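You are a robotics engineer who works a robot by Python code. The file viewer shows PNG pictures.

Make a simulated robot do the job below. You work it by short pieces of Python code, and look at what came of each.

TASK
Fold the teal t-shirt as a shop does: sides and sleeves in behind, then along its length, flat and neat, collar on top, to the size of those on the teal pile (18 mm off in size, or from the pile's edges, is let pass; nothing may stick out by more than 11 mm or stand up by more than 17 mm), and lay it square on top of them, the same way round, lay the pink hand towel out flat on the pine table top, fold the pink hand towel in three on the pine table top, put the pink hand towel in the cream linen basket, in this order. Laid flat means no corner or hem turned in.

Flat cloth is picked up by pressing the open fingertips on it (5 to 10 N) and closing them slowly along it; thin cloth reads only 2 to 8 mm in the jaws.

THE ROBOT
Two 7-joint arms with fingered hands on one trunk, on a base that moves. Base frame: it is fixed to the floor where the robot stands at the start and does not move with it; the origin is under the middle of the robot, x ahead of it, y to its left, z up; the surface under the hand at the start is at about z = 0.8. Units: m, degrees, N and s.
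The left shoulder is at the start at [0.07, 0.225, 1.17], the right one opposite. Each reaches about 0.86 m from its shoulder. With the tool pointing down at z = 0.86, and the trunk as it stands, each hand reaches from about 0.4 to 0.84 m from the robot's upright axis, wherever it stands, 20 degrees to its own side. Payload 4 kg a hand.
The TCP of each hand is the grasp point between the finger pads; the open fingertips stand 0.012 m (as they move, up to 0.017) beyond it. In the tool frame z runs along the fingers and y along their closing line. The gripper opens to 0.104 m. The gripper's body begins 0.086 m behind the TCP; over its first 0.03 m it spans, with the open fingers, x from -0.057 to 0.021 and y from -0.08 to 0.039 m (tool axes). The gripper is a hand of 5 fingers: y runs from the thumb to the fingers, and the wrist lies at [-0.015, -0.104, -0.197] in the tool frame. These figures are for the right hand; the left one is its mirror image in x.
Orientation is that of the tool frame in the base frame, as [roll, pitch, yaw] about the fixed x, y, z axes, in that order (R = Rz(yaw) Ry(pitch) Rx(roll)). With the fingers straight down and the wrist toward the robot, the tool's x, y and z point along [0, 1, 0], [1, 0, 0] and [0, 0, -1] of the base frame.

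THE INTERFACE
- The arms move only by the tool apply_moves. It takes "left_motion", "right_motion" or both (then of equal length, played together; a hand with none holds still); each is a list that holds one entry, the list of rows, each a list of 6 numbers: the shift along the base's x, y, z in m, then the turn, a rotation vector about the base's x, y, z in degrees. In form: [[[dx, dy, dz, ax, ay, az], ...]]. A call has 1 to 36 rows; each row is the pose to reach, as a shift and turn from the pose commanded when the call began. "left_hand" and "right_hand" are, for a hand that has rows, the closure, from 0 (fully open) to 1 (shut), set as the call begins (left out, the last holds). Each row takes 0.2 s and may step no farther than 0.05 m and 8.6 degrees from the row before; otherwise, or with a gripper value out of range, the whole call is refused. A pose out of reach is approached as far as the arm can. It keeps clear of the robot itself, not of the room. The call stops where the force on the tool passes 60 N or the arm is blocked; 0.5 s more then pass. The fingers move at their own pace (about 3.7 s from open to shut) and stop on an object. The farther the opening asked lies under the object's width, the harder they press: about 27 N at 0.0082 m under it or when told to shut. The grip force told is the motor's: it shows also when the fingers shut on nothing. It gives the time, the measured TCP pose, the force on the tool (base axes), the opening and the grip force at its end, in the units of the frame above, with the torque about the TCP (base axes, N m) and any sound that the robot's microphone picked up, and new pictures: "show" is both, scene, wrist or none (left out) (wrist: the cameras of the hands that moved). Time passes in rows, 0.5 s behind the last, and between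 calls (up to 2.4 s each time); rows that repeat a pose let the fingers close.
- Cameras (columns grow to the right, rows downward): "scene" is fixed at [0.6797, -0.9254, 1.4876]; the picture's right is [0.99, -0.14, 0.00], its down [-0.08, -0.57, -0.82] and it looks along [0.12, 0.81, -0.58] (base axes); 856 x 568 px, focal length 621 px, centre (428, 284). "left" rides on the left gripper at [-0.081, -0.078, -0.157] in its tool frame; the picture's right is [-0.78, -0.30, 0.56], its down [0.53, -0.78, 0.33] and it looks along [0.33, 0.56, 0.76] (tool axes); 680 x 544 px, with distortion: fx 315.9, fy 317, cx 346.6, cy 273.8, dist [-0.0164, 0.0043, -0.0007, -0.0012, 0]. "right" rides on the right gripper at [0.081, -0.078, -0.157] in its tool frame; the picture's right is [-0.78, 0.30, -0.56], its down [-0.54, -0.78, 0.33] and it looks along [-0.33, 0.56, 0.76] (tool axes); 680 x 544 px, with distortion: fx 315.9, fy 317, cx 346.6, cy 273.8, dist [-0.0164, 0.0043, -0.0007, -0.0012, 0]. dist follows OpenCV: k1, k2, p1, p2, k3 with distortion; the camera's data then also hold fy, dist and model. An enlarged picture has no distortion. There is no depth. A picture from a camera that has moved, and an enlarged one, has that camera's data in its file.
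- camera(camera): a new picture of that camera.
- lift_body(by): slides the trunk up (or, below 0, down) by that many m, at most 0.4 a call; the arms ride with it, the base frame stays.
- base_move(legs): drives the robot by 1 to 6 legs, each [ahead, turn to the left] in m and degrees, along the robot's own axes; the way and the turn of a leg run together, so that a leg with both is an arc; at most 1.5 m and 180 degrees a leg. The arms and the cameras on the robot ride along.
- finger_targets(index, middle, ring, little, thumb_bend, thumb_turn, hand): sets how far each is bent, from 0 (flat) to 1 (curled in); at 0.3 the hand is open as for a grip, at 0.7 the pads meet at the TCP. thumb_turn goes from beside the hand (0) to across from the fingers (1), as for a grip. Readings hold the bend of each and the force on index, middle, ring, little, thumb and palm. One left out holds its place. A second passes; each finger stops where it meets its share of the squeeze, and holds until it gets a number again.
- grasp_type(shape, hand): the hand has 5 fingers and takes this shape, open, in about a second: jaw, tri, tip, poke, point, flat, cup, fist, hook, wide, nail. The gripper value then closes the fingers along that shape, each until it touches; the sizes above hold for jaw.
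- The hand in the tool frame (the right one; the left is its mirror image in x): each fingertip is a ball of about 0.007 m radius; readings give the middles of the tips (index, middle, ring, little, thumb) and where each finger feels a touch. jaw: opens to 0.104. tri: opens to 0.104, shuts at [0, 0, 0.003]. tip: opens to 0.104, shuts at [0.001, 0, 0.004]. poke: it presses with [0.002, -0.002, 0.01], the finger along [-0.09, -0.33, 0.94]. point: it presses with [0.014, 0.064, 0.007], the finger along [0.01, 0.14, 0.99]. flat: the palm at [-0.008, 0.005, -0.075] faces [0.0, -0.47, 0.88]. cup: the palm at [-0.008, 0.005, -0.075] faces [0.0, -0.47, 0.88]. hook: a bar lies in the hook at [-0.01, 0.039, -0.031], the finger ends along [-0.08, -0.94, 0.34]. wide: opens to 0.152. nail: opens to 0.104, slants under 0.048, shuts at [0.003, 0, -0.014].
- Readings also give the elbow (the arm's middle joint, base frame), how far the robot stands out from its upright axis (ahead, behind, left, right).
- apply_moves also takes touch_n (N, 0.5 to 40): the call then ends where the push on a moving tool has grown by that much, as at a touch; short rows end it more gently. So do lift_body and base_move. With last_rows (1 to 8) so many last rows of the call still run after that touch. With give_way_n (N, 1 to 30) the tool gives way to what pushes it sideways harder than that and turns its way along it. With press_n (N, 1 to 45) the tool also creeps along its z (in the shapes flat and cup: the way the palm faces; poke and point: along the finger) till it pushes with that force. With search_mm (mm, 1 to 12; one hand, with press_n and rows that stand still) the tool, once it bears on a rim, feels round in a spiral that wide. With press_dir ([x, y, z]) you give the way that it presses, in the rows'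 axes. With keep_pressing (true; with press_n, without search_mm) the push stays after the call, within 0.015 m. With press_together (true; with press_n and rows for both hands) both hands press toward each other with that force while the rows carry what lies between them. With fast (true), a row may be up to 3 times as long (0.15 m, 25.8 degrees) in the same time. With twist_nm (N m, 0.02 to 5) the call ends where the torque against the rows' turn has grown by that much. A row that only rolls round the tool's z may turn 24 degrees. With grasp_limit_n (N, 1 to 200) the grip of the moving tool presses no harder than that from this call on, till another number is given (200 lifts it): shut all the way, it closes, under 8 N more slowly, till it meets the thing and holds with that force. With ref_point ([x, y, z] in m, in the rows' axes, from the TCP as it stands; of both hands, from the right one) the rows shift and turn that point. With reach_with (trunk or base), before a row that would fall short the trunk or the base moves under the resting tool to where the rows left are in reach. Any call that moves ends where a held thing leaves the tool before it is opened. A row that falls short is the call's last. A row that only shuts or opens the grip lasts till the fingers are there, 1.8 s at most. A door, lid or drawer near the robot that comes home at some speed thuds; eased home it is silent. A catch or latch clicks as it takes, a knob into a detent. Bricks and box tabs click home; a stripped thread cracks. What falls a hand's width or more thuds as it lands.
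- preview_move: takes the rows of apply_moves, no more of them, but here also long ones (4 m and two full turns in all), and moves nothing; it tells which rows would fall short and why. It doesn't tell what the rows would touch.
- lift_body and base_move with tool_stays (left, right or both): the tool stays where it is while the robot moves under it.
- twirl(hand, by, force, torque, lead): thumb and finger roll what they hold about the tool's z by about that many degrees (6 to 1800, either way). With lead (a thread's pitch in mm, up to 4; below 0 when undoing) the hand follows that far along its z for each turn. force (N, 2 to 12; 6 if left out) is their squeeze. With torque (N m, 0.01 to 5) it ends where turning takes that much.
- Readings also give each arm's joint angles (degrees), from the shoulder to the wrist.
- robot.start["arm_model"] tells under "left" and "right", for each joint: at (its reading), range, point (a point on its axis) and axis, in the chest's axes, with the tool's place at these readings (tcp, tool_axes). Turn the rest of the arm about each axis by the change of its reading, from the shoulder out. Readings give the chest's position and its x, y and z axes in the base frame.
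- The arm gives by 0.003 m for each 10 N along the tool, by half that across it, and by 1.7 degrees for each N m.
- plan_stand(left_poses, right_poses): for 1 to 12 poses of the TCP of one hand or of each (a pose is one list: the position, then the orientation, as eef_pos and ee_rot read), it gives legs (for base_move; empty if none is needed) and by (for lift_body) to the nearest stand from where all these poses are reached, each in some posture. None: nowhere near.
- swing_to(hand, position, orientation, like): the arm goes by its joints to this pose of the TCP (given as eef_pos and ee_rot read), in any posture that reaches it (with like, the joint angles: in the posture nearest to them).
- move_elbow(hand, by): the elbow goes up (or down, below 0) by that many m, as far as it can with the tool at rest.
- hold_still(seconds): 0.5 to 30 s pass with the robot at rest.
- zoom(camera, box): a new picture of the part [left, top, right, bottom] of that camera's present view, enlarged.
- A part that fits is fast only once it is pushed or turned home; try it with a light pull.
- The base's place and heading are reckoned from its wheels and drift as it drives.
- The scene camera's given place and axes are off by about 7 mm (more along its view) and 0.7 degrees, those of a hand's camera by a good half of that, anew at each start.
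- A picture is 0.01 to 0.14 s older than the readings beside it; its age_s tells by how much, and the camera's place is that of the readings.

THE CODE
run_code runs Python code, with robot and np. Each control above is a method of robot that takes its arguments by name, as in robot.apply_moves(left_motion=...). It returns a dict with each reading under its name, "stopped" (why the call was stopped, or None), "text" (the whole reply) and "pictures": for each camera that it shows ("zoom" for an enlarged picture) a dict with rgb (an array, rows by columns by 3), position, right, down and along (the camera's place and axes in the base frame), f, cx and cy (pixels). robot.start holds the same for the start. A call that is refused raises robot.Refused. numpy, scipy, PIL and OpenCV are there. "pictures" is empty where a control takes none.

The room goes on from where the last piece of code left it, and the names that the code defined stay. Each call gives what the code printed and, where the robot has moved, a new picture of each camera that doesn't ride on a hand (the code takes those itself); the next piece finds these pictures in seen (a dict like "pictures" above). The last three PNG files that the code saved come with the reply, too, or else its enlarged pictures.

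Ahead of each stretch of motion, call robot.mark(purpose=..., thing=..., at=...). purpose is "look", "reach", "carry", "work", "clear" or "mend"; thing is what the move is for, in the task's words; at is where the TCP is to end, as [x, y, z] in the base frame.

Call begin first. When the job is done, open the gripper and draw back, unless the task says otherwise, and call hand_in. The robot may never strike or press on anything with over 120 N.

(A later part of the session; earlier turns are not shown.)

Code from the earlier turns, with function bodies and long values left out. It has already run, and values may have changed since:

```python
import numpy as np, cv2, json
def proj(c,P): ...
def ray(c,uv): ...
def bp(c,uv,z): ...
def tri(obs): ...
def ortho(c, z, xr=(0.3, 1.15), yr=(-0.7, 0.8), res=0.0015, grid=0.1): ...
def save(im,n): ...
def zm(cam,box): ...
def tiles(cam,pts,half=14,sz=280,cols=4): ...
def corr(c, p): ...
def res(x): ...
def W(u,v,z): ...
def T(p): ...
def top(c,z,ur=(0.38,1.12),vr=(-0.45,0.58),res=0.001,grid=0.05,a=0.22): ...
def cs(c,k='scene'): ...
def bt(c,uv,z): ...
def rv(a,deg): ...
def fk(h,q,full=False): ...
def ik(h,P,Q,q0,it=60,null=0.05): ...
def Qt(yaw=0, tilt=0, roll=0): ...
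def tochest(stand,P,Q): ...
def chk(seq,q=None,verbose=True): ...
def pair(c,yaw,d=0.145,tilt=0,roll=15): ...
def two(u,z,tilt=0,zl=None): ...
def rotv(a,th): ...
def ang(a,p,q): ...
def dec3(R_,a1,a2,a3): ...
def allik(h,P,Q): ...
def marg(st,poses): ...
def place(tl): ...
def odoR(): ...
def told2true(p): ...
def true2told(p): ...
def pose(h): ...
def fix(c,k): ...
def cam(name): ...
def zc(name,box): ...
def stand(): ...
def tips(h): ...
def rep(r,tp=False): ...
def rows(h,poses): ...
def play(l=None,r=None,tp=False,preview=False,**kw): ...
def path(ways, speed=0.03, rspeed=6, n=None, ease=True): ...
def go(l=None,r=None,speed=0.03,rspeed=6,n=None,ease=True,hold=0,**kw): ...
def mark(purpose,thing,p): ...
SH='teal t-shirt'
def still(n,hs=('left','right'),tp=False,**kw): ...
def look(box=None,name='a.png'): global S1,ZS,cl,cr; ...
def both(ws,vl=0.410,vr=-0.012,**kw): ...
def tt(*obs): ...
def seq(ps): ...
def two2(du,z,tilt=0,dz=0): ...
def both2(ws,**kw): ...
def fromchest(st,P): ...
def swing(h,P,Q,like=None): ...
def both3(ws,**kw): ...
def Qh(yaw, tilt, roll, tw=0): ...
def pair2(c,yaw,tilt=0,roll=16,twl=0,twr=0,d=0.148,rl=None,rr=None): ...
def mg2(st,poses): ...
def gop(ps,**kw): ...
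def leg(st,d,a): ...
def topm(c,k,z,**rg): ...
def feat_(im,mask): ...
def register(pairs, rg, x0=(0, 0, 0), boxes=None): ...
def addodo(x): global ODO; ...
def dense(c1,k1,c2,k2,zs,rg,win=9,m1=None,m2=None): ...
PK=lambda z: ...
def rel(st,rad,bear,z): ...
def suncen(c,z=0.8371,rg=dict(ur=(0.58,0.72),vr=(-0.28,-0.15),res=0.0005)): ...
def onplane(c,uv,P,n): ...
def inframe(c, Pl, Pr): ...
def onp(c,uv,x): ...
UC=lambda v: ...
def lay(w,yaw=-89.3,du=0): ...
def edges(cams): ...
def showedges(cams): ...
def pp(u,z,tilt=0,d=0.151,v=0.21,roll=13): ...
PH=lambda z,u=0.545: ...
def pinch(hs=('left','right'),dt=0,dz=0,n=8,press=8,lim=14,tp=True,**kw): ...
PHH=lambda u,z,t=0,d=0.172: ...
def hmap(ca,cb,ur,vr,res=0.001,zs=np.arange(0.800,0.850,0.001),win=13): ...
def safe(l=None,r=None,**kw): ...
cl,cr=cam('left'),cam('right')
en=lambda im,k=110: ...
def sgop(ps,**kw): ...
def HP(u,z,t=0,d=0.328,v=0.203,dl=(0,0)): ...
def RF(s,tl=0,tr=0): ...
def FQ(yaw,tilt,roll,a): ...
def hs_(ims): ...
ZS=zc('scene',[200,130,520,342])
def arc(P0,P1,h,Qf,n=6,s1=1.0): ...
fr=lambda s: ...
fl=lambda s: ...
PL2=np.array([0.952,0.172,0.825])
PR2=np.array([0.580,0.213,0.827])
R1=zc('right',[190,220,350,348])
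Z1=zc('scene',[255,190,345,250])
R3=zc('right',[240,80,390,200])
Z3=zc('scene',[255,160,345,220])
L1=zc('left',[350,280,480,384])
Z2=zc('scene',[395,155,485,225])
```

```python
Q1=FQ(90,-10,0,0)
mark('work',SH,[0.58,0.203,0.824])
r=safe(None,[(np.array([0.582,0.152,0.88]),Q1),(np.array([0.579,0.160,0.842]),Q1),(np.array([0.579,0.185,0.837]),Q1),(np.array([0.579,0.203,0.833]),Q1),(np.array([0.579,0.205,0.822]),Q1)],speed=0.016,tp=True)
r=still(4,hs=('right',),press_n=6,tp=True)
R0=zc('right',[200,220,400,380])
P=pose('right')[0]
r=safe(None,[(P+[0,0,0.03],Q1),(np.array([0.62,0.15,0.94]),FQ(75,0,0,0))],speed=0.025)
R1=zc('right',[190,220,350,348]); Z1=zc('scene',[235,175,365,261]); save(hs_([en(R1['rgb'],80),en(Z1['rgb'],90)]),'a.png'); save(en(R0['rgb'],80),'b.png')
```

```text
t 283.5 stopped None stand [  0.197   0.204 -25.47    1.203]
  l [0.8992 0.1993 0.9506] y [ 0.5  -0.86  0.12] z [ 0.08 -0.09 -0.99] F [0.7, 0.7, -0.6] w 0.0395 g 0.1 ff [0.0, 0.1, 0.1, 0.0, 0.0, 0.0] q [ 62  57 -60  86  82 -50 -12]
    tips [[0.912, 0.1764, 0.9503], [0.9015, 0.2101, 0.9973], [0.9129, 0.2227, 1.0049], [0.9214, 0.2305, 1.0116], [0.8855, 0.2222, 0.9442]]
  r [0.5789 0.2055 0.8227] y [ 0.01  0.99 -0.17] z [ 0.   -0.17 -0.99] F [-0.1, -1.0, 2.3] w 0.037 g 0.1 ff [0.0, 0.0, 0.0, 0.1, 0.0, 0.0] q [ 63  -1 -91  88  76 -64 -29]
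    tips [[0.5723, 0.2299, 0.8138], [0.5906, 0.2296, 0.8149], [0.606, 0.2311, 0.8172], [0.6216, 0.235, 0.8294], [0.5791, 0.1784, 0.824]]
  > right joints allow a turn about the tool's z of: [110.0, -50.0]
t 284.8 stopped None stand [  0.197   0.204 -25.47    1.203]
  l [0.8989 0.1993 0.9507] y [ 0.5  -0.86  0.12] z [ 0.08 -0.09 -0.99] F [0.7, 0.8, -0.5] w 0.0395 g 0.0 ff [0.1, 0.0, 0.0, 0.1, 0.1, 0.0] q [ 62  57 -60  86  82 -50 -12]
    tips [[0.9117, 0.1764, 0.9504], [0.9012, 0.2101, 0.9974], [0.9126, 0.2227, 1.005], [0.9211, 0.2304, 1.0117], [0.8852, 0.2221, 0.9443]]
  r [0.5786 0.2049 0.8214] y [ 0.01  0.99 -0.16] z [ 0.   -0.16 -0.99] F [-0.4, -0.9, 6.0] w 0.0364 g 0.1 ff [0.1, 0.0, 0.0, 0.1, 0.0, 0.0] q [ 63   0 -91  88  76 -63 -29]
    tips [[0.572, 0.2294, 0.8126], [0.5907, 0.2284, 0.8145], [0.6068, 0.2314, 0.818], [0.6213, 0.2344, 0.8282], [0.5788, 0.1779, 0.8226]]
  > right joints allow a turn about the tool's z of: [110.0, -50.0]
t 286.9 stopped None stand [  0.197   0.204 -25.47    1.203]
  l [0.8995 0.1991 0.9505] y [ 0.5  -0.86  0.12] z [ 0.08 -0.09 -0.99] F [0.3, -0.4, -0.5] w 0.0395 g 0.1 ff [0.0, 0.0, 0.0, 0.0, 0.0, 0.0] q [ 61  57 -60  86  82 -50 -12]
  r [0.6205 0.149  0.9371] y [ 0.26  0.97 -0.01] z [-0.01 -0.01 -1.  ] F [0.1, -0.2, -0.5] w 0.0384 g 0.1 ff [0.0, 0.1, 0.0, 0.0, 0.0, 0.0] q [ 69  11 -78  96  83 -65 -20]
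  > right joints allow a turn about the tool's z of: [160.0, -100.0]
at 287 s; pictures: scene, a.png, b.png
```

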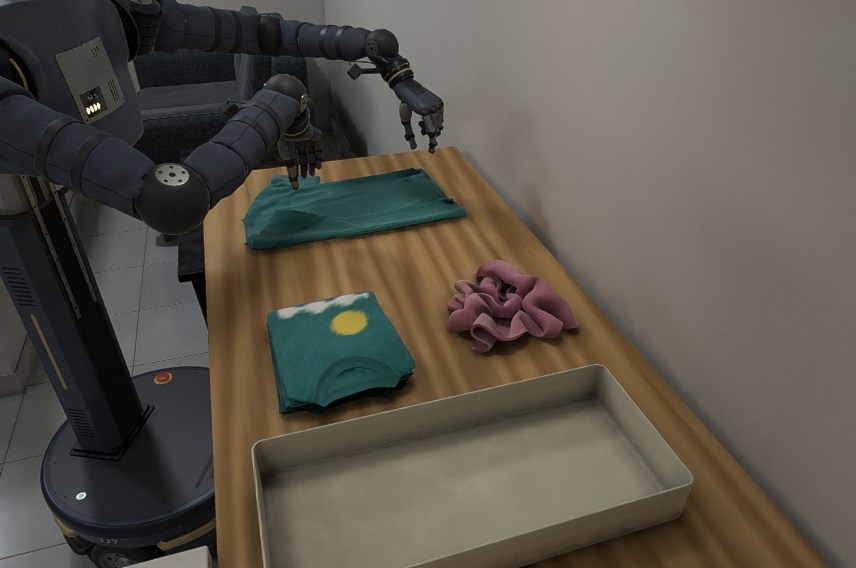

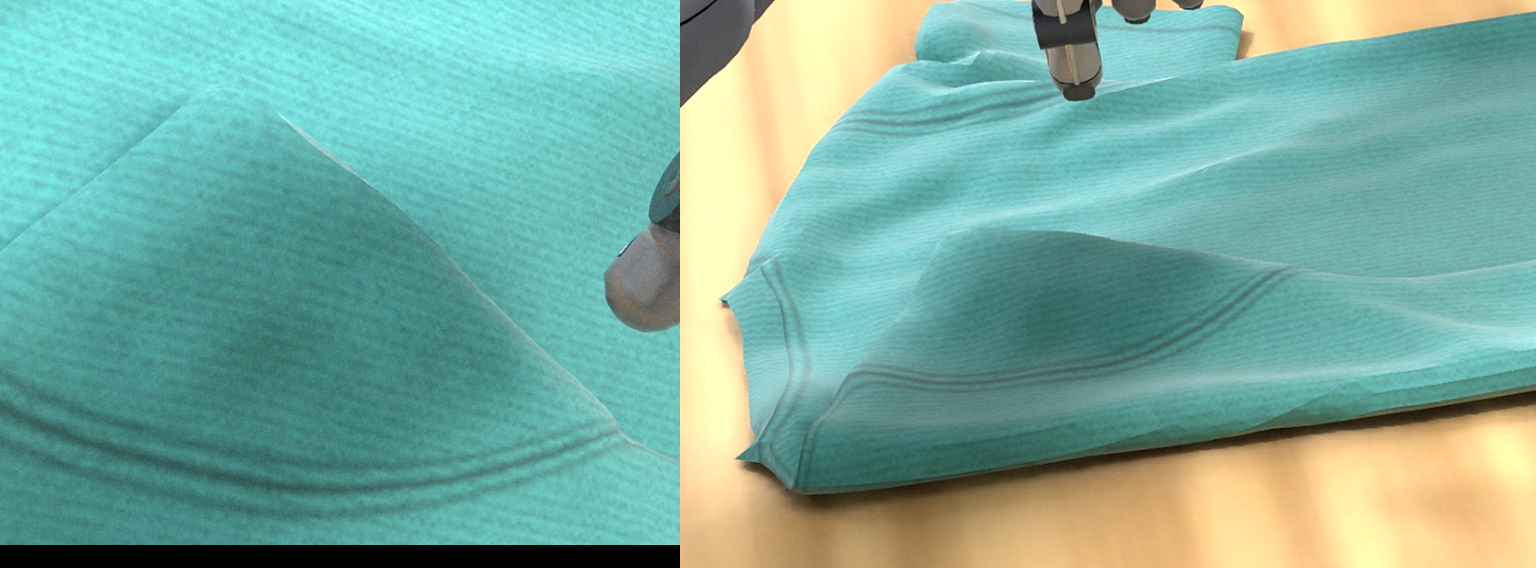

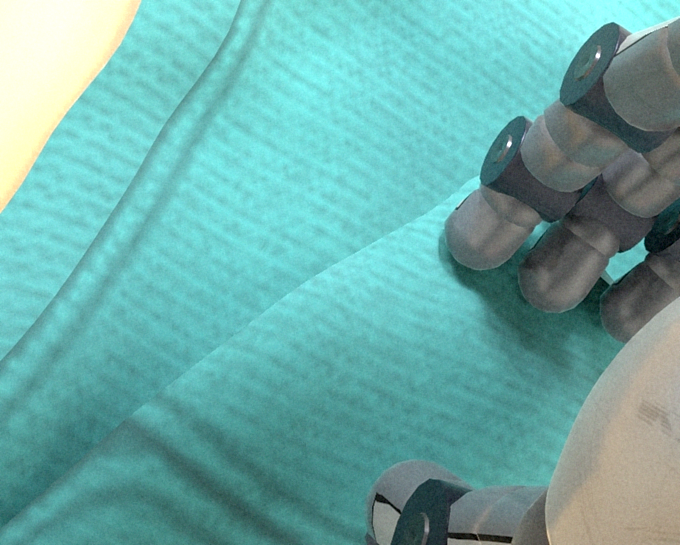

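```python
st=stand()
A={'left':(np.array([0.66,0.45,0.96]),Qt(-70,0,0)),'right':(np.array([0.80,0.17,0.95]),Qt(65,0,8))}
print([mg2((st[0],st[1],hd,1.2),A) for hd in (-25,0,25)])
print([mg2((st[0],st[1],25,1.2),{'right':([0.948,v1,z],FQ(72,0.5,10,a)),'left':([0.605,v2,z],FQ(-95,2,0,a))}) for v1,v2,z,a in ((0.385,0.45,0.814,0),(0.31,0.30,0.88,12),(0.23,0.15,0.83,25))])
mark('reach',SH,[0.605,0.45,0.86])
r=safe([(np.array([0.80,0.36,0.96]),Qt(-62,0,0)),A['left']],[(np.array([0.69,0.15,0.95]),Qt(70,0,4)),A['right']],speed=0.035)
r=rep(robot.base_move(legs=[[0,50]],tool_stays='both'))
r=rep(robot.grasp_type(shape='tip',hand='right'))
look(box=[220,130,500,316])
save(hs_([top(c,0.808,ur=(0.42,1.05),vr=(0.05,0.55),res=0.0011) for c in (cl,cr,ZS)]),'c.png')
```

```text
[[20, 13], [33, 53], [52, 33]]
[[49, 13], [34, 42], [3, 38]]
t 290.0 stopped None stand [  0.197   0.204 -25.47    1.203]
  l [0.6599 0.4496 0.9596] y [ 0.34 -0.94  0.  ] z [-0. -0. -1.] F [4.3, -1.5, 2.3] w 0.0395 g 0.0 ff [0.0, 0.0, 0.0, 0.1, 0.0, 0.0] q [ 54 117 -77 124 126 -40 -58]
  r [0.7998 0.1704 0.9503] y [0.42 0.91 0.  ] z [ 0.13 -0.06 -0.99] F [-0.4, -0.3, -0.3] w 0.0384 g 0.1 ff [0.1, 0.1, 0.1, 0.0, 0.0, 0.0] q [ 81 -11 -85  52  92 -54 -35]
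  > left joints allow a turn about the tool's z of: [170.0, -20.0]
  > right joints allow a turn about the tool's z of: [90.0, -20.0]
t 297.8 stopped None stand [ 0.2    0.204 23.33   1.203]
  l [0.6645 0.4415 0.9602] y [ 0.32 -0.95 -0.01] z [-0.01  0.   -1.  ] F [0.2, -0.6, 3.1] w 0.0395 g 0.0 ff [0.0, 0.0, 0.0, 0.0, 0.0, 0.1] q [ 68  28 -66  88  94 -75 -42]
  r [0.7993 0.1599 0.9503] y [0.44 0.9  0.  ] z [ 0.12 -0.06 -0.99] F [0.0, 1.0, 0.2] w 0.0384 g 0.0 ff [0.0, 0.1, 0.0, 0.0, 0.0, 0.1] q [ 79  70 -87 111  74 -48   2]
t 298.7 stopped None stand [ 0.2    0.204 23.33   1.203]
  l [0.6645 0.4415 0.9602] y [ 0.32 -0.95 -0.01] z [-0.  0. -1.] F [0.4, -0.6, 3.1] w 0.0395 g 0.1 ff [0.0, 0.0, 0.0, 0.0, 0.0, 0.1] q [ 68  28 -66  88  94 -75 -42]
  r [0.7993 0.1596 0.9504] y [0.44 0.9  0.  ] z [ 0.13 -0.06 -0.99] F [0.0, 1.0, 0.2] w 0.1019 g 0.0 ff [0.0, 0.0, 0.1, 0.0, 0.1, 0.0] q [ 79  70 -87 111  74 -48   2]
at 299 s; pictures: scene, a.png, b.png, c.png
```

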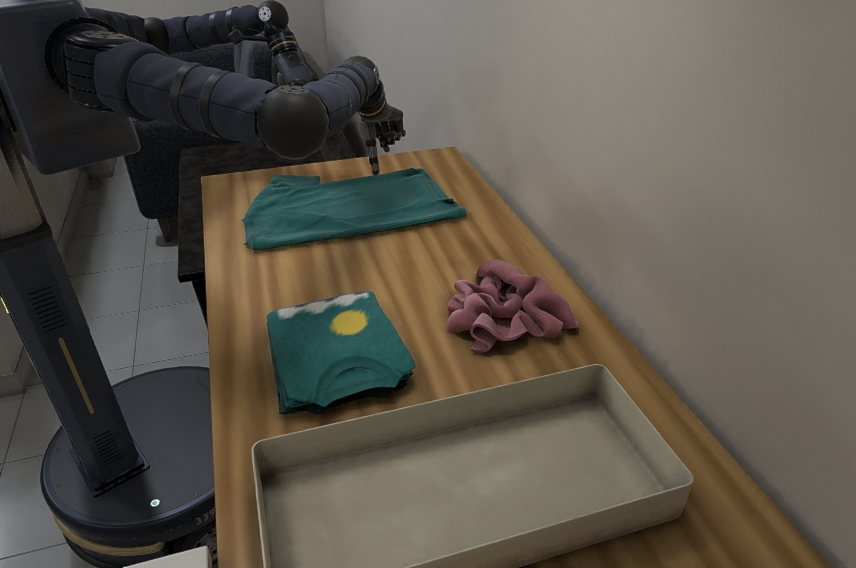

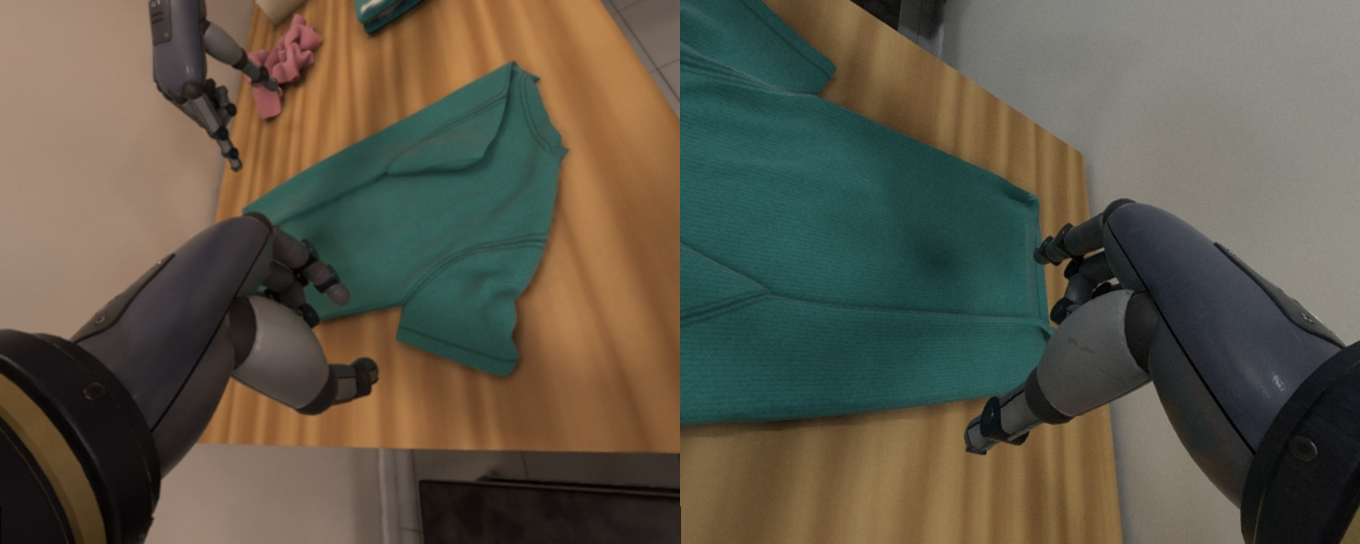

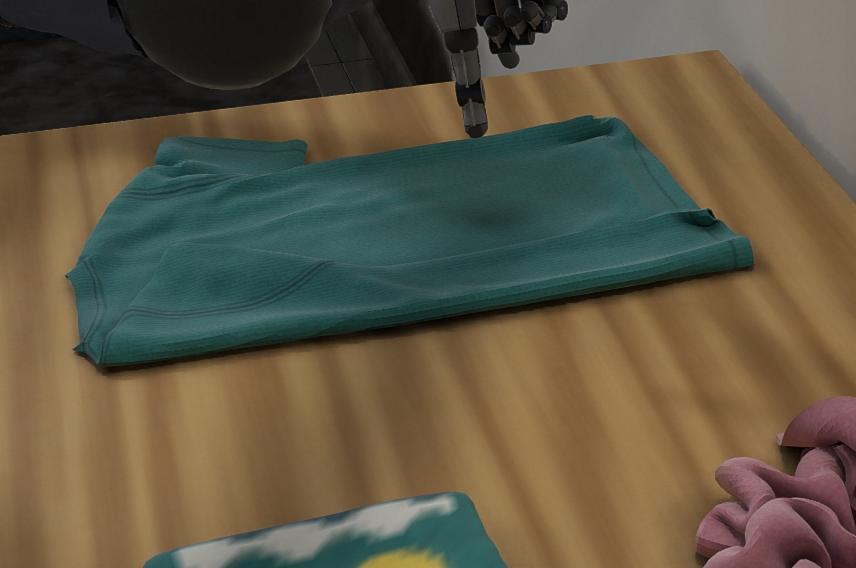

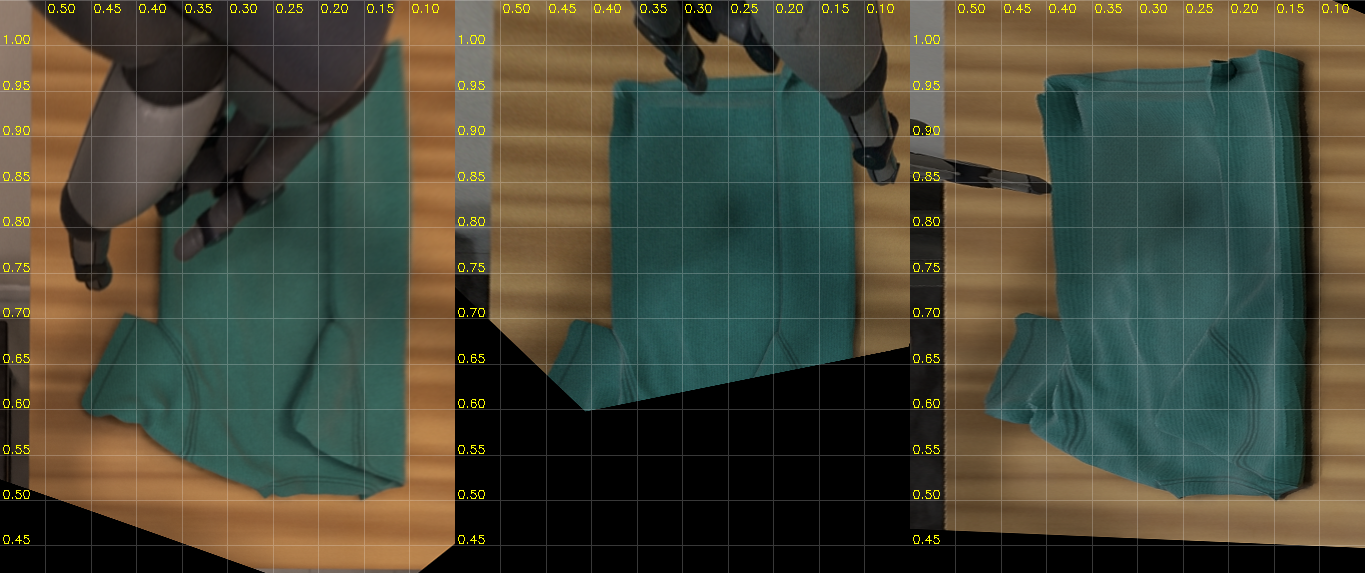

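```python
st=stand()
for yl,yr,ro,am in ((-100,62,12,15),(-95,62,14,18),(-90,55,12,20),(-100,66,16,10)):
    print(yl,yr,ro,am,[mg2(st,{'right':([u1,v1,z],FQ(yr,0.5,ro,a*25)),'left':([0.612,v2,z],FQ(yl,2,0,a*am))}) for u1,v1,v2,z,a in ((0.942,0.378,0.45,0.814,0),(0.95,0.31,0.30,0.88,0.5),(0.96,0.245,0.15,0.835,1))])
QL=FQ(-97,2,0,0); QR=FQ(64,0.5,14,0)
PL=np.array([0.615,0.449,0.8145]); PR=np.array([0.940,0.378,0.8145])
mark('reach',SH,PL)
r=safe([(PL+[0.01,0,0.09],QL),(PL+[0,0,0.045],QL)],[(PR+[-0.05,-0.06,0.10],QR),(PR+[0,0,0.045],QR)],speed=0.03,left_hand=0.62,right_hand=0.62,hold=1,tp=True)
L1=zc('left',[270,240,480,408]); R1=zc('right',[200,240,410,408]); save(hs_([en(L1['rgb']),en(R1['rgb'])]),'a.png')
save(hs_([en(top(L1,0.806,ur=(0.54,0.72),vr=(0.36,0.52),res=0.0004,grid=0.02)),en(top(R1,0.812,ur=(0.86,1.02),vr=(0.30,0.46),res=0.0004,grid=0.02))]),'b.png')
```

```text
-100 62 12 15 [[48, 25], [36, 47], [9, 41]]
-95 62 14 18 [[49, 27], [37, 49], [9, 44]]
-90 55 12 20 [[53, 28], [38, 50], [9, 45]]
-100 66 16 10 [[48, 28], [37, 49], [12, 43]]
t 302.2 stopped None stand [ 0.2    0.204 23.33   1.204]
  l [0.6147 0.4498 0.86  ] y [-0.12 -0.99  0.04] z [-0.   -0.04 -1.  ] F [0.9, -0.1, 1.3] w 0.0403 g 0.0 ff [0.0, 0.1, 0.0, 0.0, 0.0, 0.0] q [ 59  28 -68  82 100 -80 -76]
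    tips [[0.6113, 0.4231, 0.8566], [0.6236, 0.4529, 0.9071], [0.6404, 0.4553, 0.9148], [0.6519, 0.4557, 0.9214], [0.6187, 0.477, 0.8565]]
  r [0.94   0.3781 0.8593] y [0.44 0.9  0.01] z [ 0.22 -0.1  -0.97] F [0.6, -0.4, -0.6] w 0.0384 g 0.0 ff [0.0, 0.0, 0.0, 0.1, 0.1, 0.0] q [ 74  20 -86  49  72 -40 -11]
    tips [[0.9525, 0.401, 0.8555], [0.9356, 0.3762, 0.908], [0.9469, 0.3666, 0.919], [0.9554, 0.362, 0.9278], [0.929, 0.3531, 0.8562]]
  > left joints allow a turn about the tool's z of: [120.0, -150.0]
  > right joints allow a turn about the tool's z of: [90.0, -20.0]
at 302 s; pictures: scene, a.png, b.png
```

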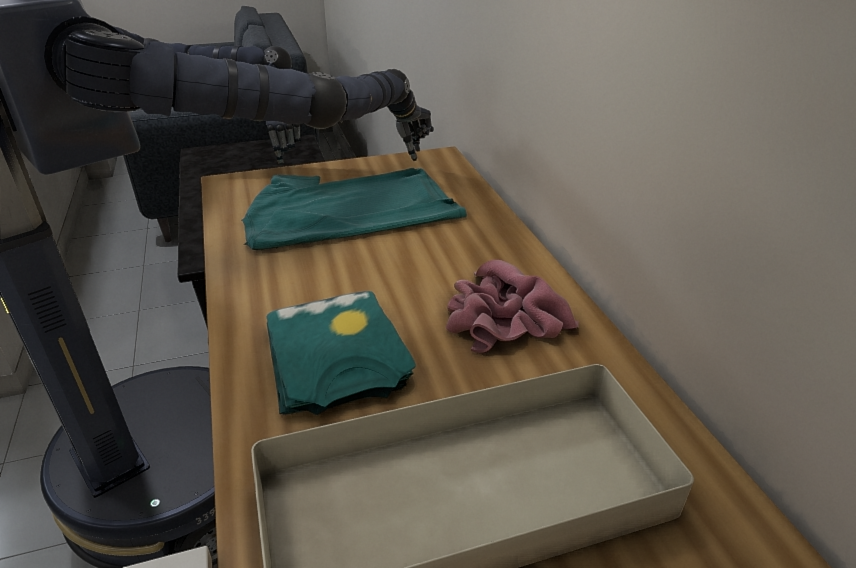

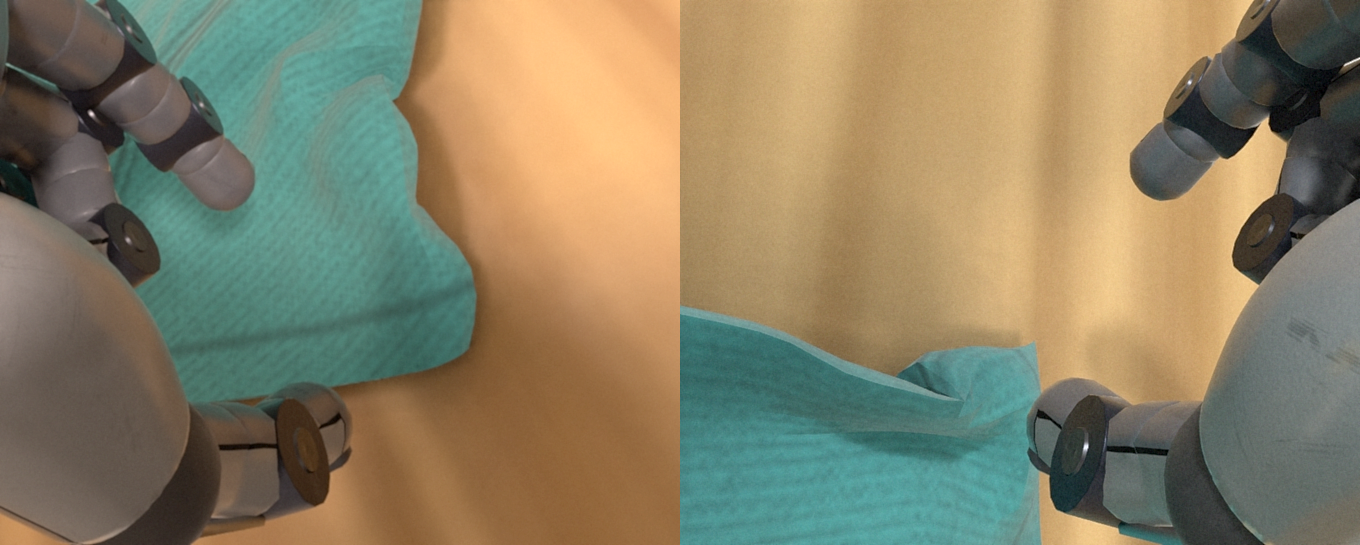

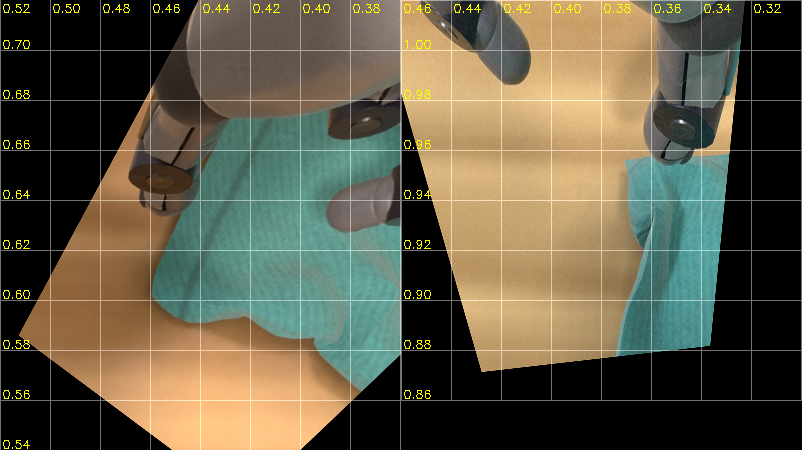

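```python
PL=np.array([0.617,0.450,0.8145]); PR=np.array([0.937,0.367,0.8145])
r=safe([(PL+[0,0,0.02],QL),(PL,QL)],[(PR+[0,0.001,0.02],QR),(PR,QR)],speed=0.014)
r=still(2,press_n=6)
r=pinch(n=8,press=6,lim=18)
L0=zc('left',[270,260,450,404]); R0=zc('right',[230,260,410,404]); save(hs_([en(L0['rgb']),en(R0['rgb'])]),'a.png')
```

```text
t 303.9 stopped None stand [ 0.2    0.204 23.33   1.203]
  l [0.6164 0.45   0.8142] y [-0.12 -0.99  0.04] z [-0.   -0.04 -1.  ] F [2.3, 1.7, 2.6] w 0.0403 g 0.1 ff [0.1, 0.0, 0.0, 0.0, 0.0, 0.1] q [ 55  26 -69  77  98 -78 -80]
  r [0.9369 0.3674 0.8155] y [0.44 0.9  0.01] z [ 0.22 -0.1  -0.97] F [0.4, 0.5, -0.1] w 0.0386 g 0.0 ff [0.0, 0.1, 0.1, 0.1, 0.1, 0.0] q [ 70  19 -88  47  73 -35 -12]
  > left joints allow a turn about the tool's z of: [110.0, -170.0]
  > right joints allow a turn about the tool's z of: [0.0, 0.0]
t 304.8 stopped None stand [ 0.2    0.204 23.33   1.203]
  l [0.6158 0.45   0.8129] y [-0.12 -0.99  0.04] z [-0.   -0.04 -1.  ] F [2.5, 1.2, 4.2] w 0.0406 g 0.1 ff [0.0, 0.0, 0.0, 0.1, 1.1, 0.0] q [ 55  26 -69  77  98 -78 -81]
  r [0.9375 0.3678 0.8137] y [0.44 0.9  0.01] z [ 0.22 -0.1  -0.97] F [-0.8, 0.1, 6.7] w 0.0403 g 0.1 ff [0.0, 0.0, 0.1, 0.1, 0.0, 0.0] q [ 70  18 -88  45  73 -35 -14]
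  > left joints allow a turn about the tool's z of: [110.0, -170.0]
  > right joints allow a turn about the tool's z of: [0.0, 0.0]
t 308.8 stopped None stand [ 0.2    0.204 23.33   1.203]
  l [0.6159 0.45   0.8135] y [-0.12 -0.99  0.03] z [-0.   -0.04 -1.  ] F [2.9, 1.3, 4.4] w 0.0 g 17.9 ff [0.0, 0.0, 0.0, 0.0, 0.7, 0.0] q [ 55  26 -69  77  98 -78 -81]
    tips [[0.6135, 0.4448, 0.8093], [0.6248, 0.4533, 0.8725], [0.6415, 0.4539, 0.8783], [0.6535, 0.4541, 0.8839], [0.6185, 0.4584, 0.8094]]
  r [0.9374 0.3674 0.8133] y [0.44 0.9  0.01] z [ 0.22 -0.1  -0.97] F [-1.5, -1.6, 7.4] w 0.0 g 18.2 ff [0.0, 0.1, 0.0, 0.0, 0.0, 0.0] q [ 70  19 -87  46  73 -35 -14]
    tips [[0.9363, 0.3683, 0.8099], [0.9313, 0.3669, 0.8732], [0.9433, 0.3593, 0.8835], [0.9511, 0.3534, 0.8914], [0.9345, 0.3537, 0.8106]]
  > left joints allow a turn about the tool's z of: [110.0, -170.0]
  > right joints allow a turn about the tool's z of: [0.0, 0.0]
at 309 s; pictures: scene, a.png
```

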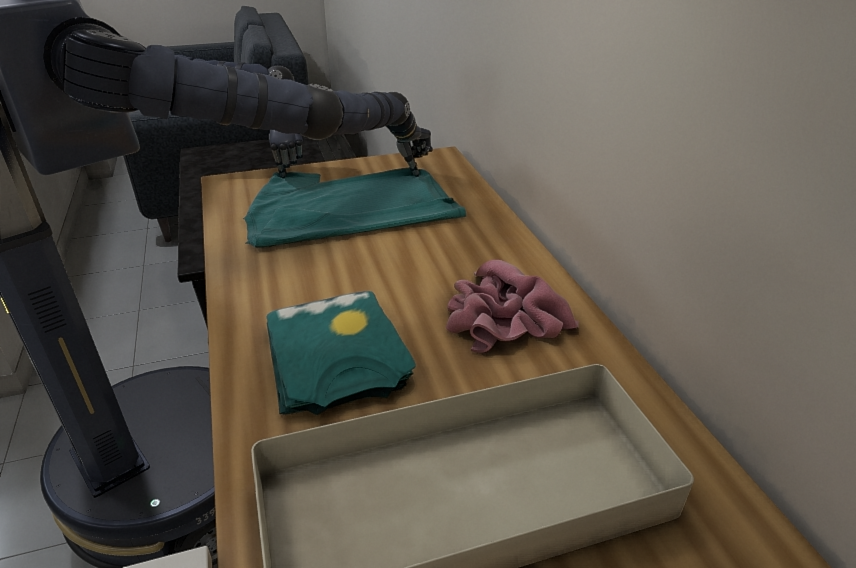

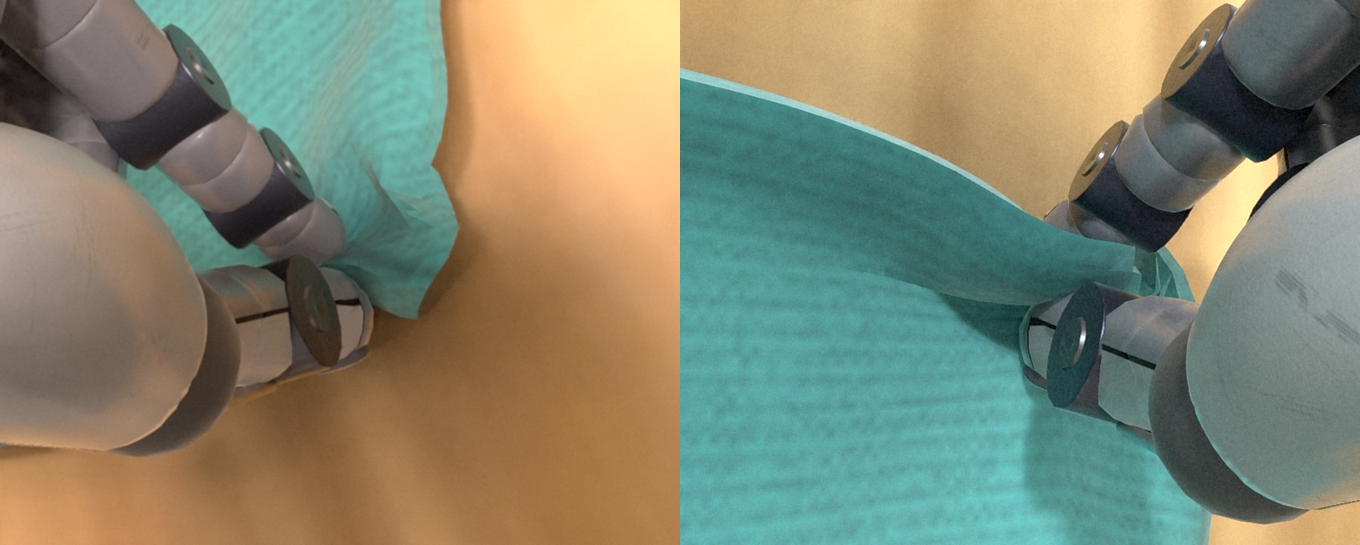

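```python
print(stand(),pose('left')[0],pose('right')[0])
fl=lambda s: FQ(-97,2,0,15*s); fr=lambda s: FQ(64,0.5,14,25*s)
PL0,PR0=pose('left')[0],pose('right')[0]
mark('work',SH,[0.612,0.16,0.835])
r=safe([(PL0+[0,-0.003,0.018],fl(0.05)),(np.array([0.615,0.425,0.865]),fl(0.2))],[(PR0+[0.001,-0.002,0.012],fr(0.05)),(np.array([0.943,0.355,0.843]),fr(0.2))],speed=0.016)
look(box=[220,130,500,316])
```

```text
(0.19980381523725851, 0.20384363130256783, 23.330473456138424, 1.203) [0.61589359 0.45003522 0.8135    ] [0.93737631 0.36737167 0.8133    ]
t 310.3 stopped None stand [ 0.2    0.204 23.33   1.203]
  l [0.6158 0.4247 0.862 ] y [-0.12 -0.99 -0.02] z [-0.01  0.02 -1.  ] F [2.6, 2.5, -0.2] w 0.0 g 18.2 ff [0.0, 0.1, 0.1, 0.0, 0.1, 0.1] q [ 59  26 -69  84  96 -80 -69]
  r [0.944  0.3541 0.8398] y [0.44 0.9  0.09] z [ 0.22 -0.02 -0.97] F [0.9, 0.7, -0.9] w 0.0 g 18.1 ff [0.0, 0.0, 0.0, 0.1, 0.1, 0.0] q [ 70  25 -85  52  75 -34 -14]
  > left joints allow a turn about the tool's z of: [120.0, -150.0]
  > right joints allow a turn about the tool's z of: [0.0, 0.0]
at 311 s; pictures: scene, a.png, b.png
```

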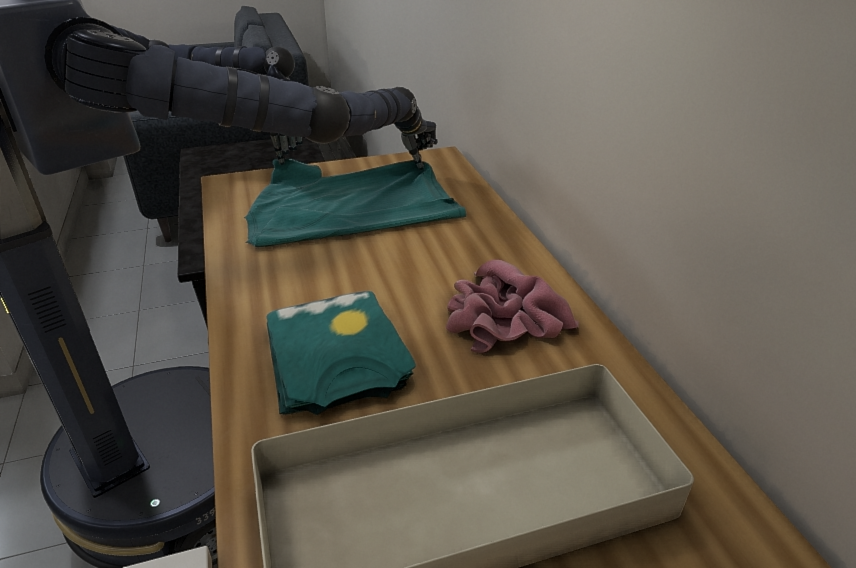

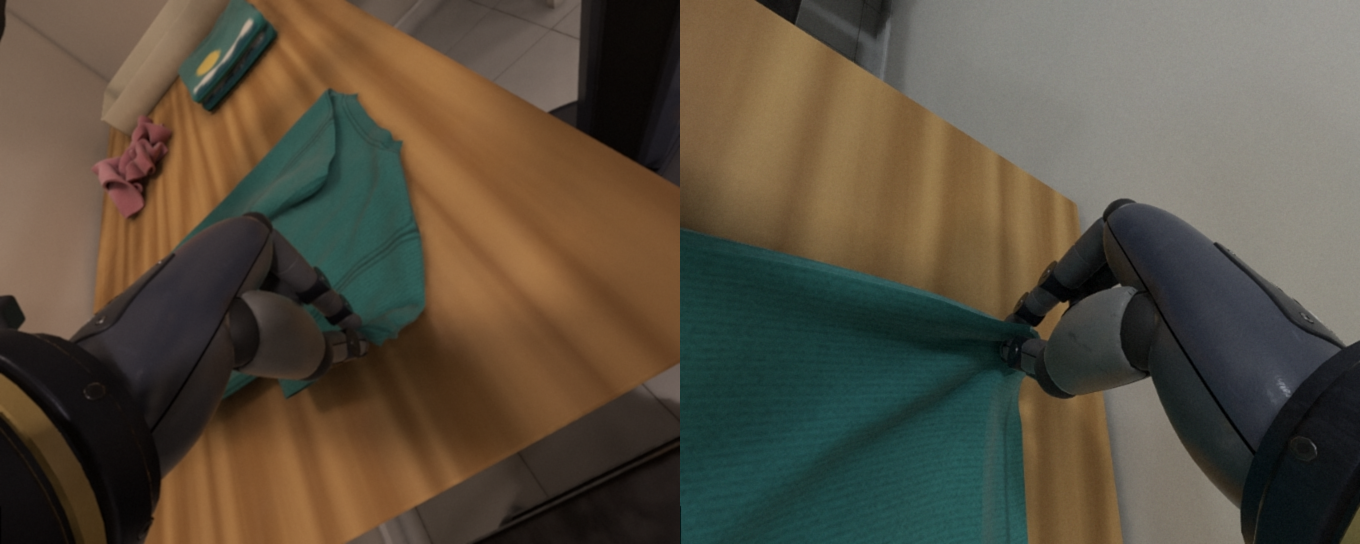

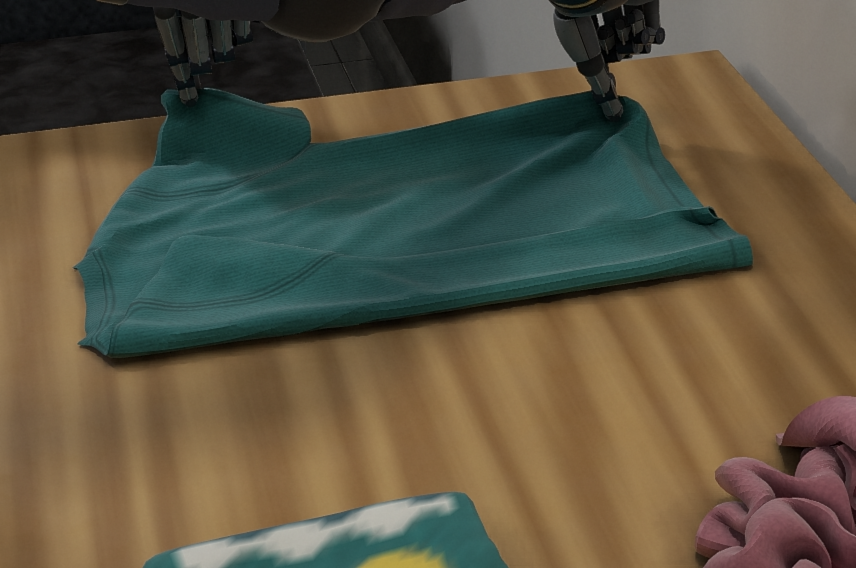

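```python
save(hs_([en(top(c,0.808,ur=(0.45,1.02),vr=(0.05,0.45),res=0.0008)) for c in (cl,ZS)]),'c.png')
print('collar',bt(ZS,(79,344),0.808),bt(ZS,(74,267),0.808),bt(cl,(356,94),0.808),bt(cl,(402,141),0.808))
print('edge',[bt(ZS,p,0.803)[:2].tolist() for p in ((112,358),(300,334),(500,305),(750,269))])
```

```text
collar [0.5044 0.1533 0.808 ] [0.5092 0.2651 0.808 ] [0.5044 0.1595 0.808 ] [0.5075 0.2698 0.808 ]
edge [[0.5243, 0.1367], [0.6516, 0.131], [0.7944, 0.1295], [0.9839, 0.1271]]
at 311 s; pictures: c.png
```

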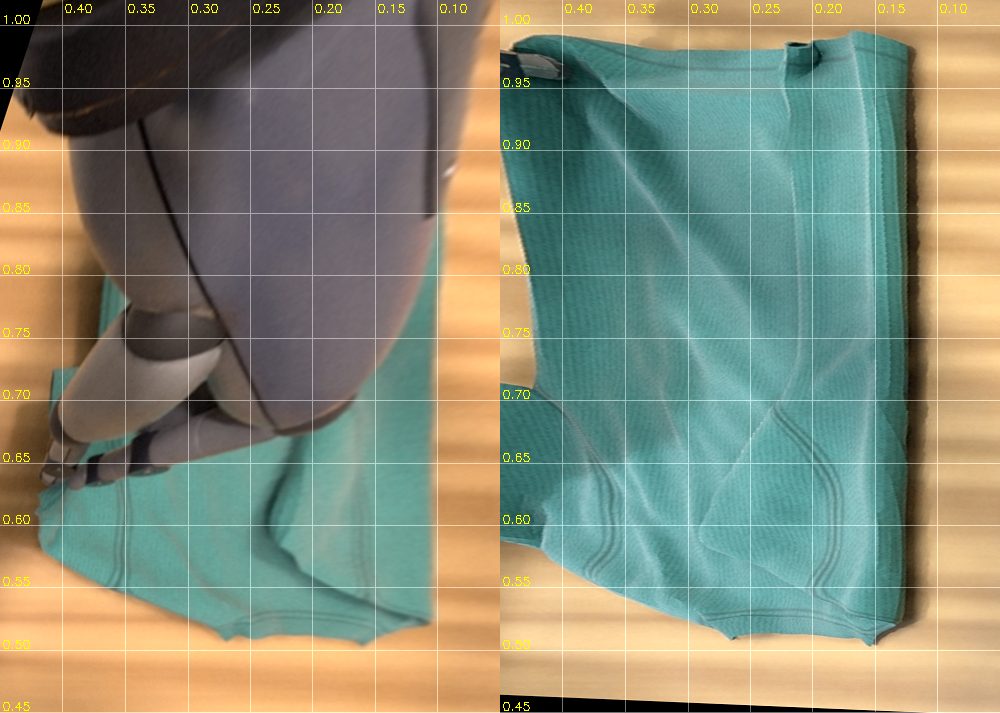

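```python
l=[(np.array([0.614,0.37,0.895]),fl(0.4)),(np.array([0.613,0.30,0.90]),fl(0.6)),(np.array([0.612,0.23,0.88]),fl(0.8)),(np.array([0.612,0.178,0.848]),fl(1))]
r_=[(np.array([0.948,0.335,0.853]),fr(0.4)),(np.array([0.951,0.31,0.857]),fr(0.6)),(np.array([0.953,0.283,0.85]),fr(0.8)),(np.array([0.953,0.262,0.836]),fr(1))]
r=safe(l,r_,speed=0.022)
look(box=[220,130,500,316])
save(hs_([en(top(c,0.808,ur=(0.45,1.02),vr=(0.05,0.42),res=0.0009)) for c in (cl,cr,ZS)]),'c.png')
```

```text
t 314.2 stopped None stand [ 0.2    0.204 23.33   1.203]
  l [0.6123 0.1782 0.848 ] y [-0.12 -0.97 -0.22] z [ 0.    0.22 -0.98] F [1.6, 3.1, 1.6] w 0.0 g 17.8 ff [0.0, 0.0, 0.0, 0.1, 0.0, 0.0] q [ 65  -8 -87  76  81 -72 -39]
  r [0.9527 0.2614 0.8358] y [0.44 0.81 0.39] z [ 0.22  0.32 -0.92] F [-0.2, 0.0, -0.5] w 0.0 g 17.4 ff [0.1, 0.1, 0.0, 0.0, 0.0, 0.1] q [ 52  40 -61  59 107 -26 -53]
  > left joints allow a turn about the tool's z of: [30.0, -100.0]
  > right joints allow a turn about the tool's z of: [0.0, -40.0]
at 314 s; pictures: scene, a.png, b.png, c.png
```

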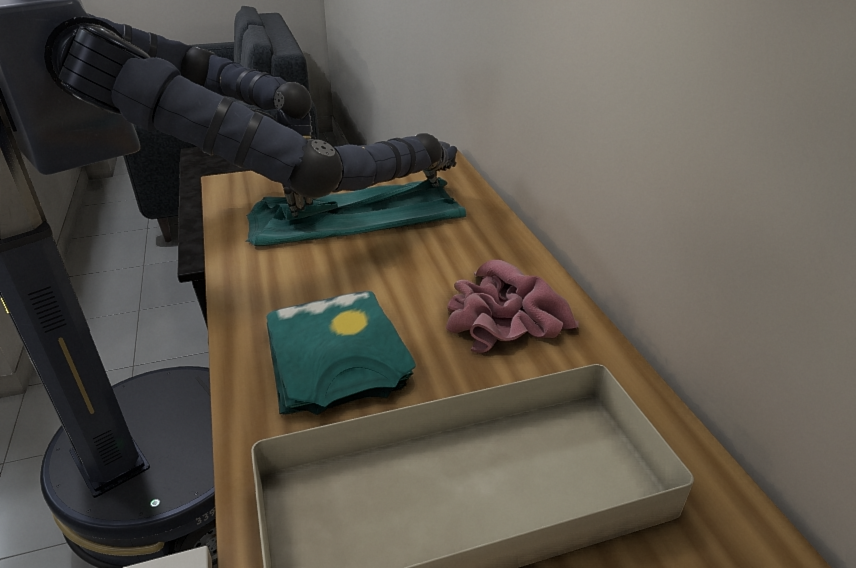

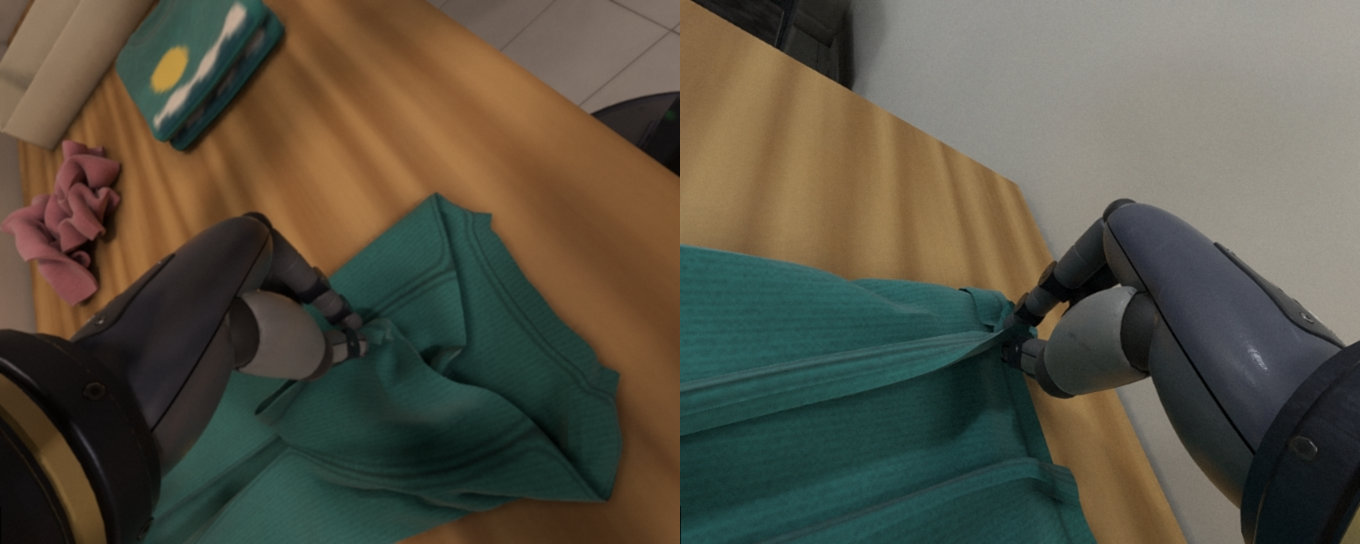

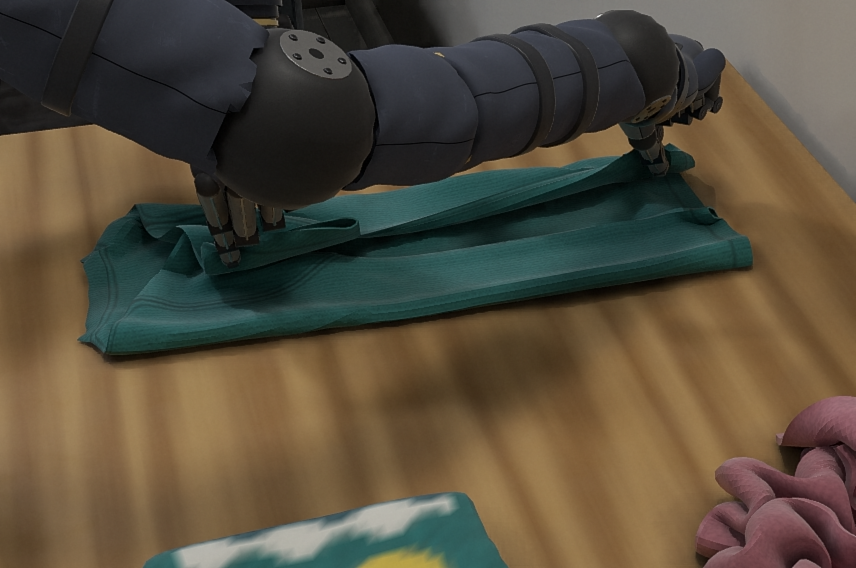

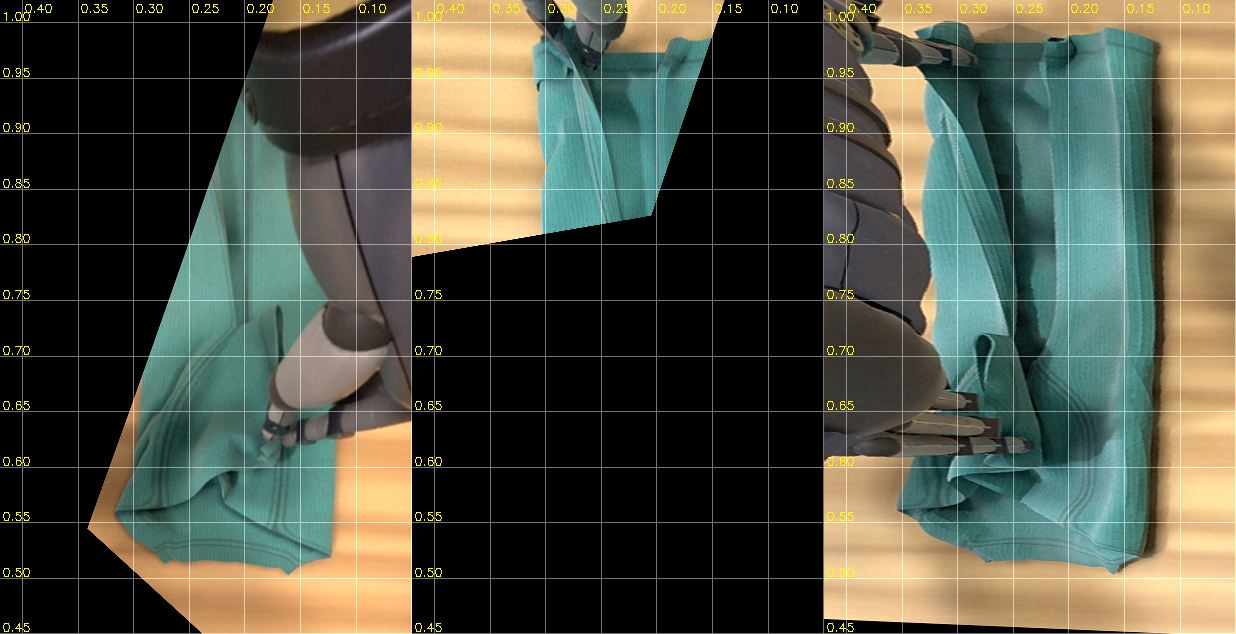

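```python
PL2=np.array([0.598,0.175,0.832]); PR2=np.array([0.950,0.272,0.825])
r=safe([(PL2,fl(1))],[(PR2,fr(1))],n=4,ease=False)
look(box=[220,130,500,316])
save(hs_([en(top(c,0.808,ur=(0.45,1.02),vr=(0.05,0.42),res=0.0009)) for c in (cl,cr,ZS)]),'c.png')
```

```text
t 315.4 stopped None stand [ 0.2    0.204 23.33   1.203]
  l [0.598  0.1748 0.8323] y [-0.12 -0.97 -0.23] z [-0.    0.23 -0.97] F [1.9, 0.4, 3.8] w 0.0 g 17.5 ff [0.1, 0.2, 0.1, 0.1, 0.0, 0.1] q [ 64  -8 -88  78  79 -71 -37]
  r [0.9498 0.2725 0.8244] y [0.44 0.81 0.39] z [ 0.22  0.32 -0.92] F [-0.6, -2.0, 0.0] w 0.0 g 17.6 ff [0.0, 0.0, 0.0, 0.0, 0.1, 0.0] q [ 52  37 -61  57 107 -26 -55]
  > left joints allow a turn about the tool's z of: [30.0, -100.0]
  > right joints allow a turn about the tool's z of: [0.0, -40.0]
at 315 s; pictures: scene, a.png, b.png, c.png
```

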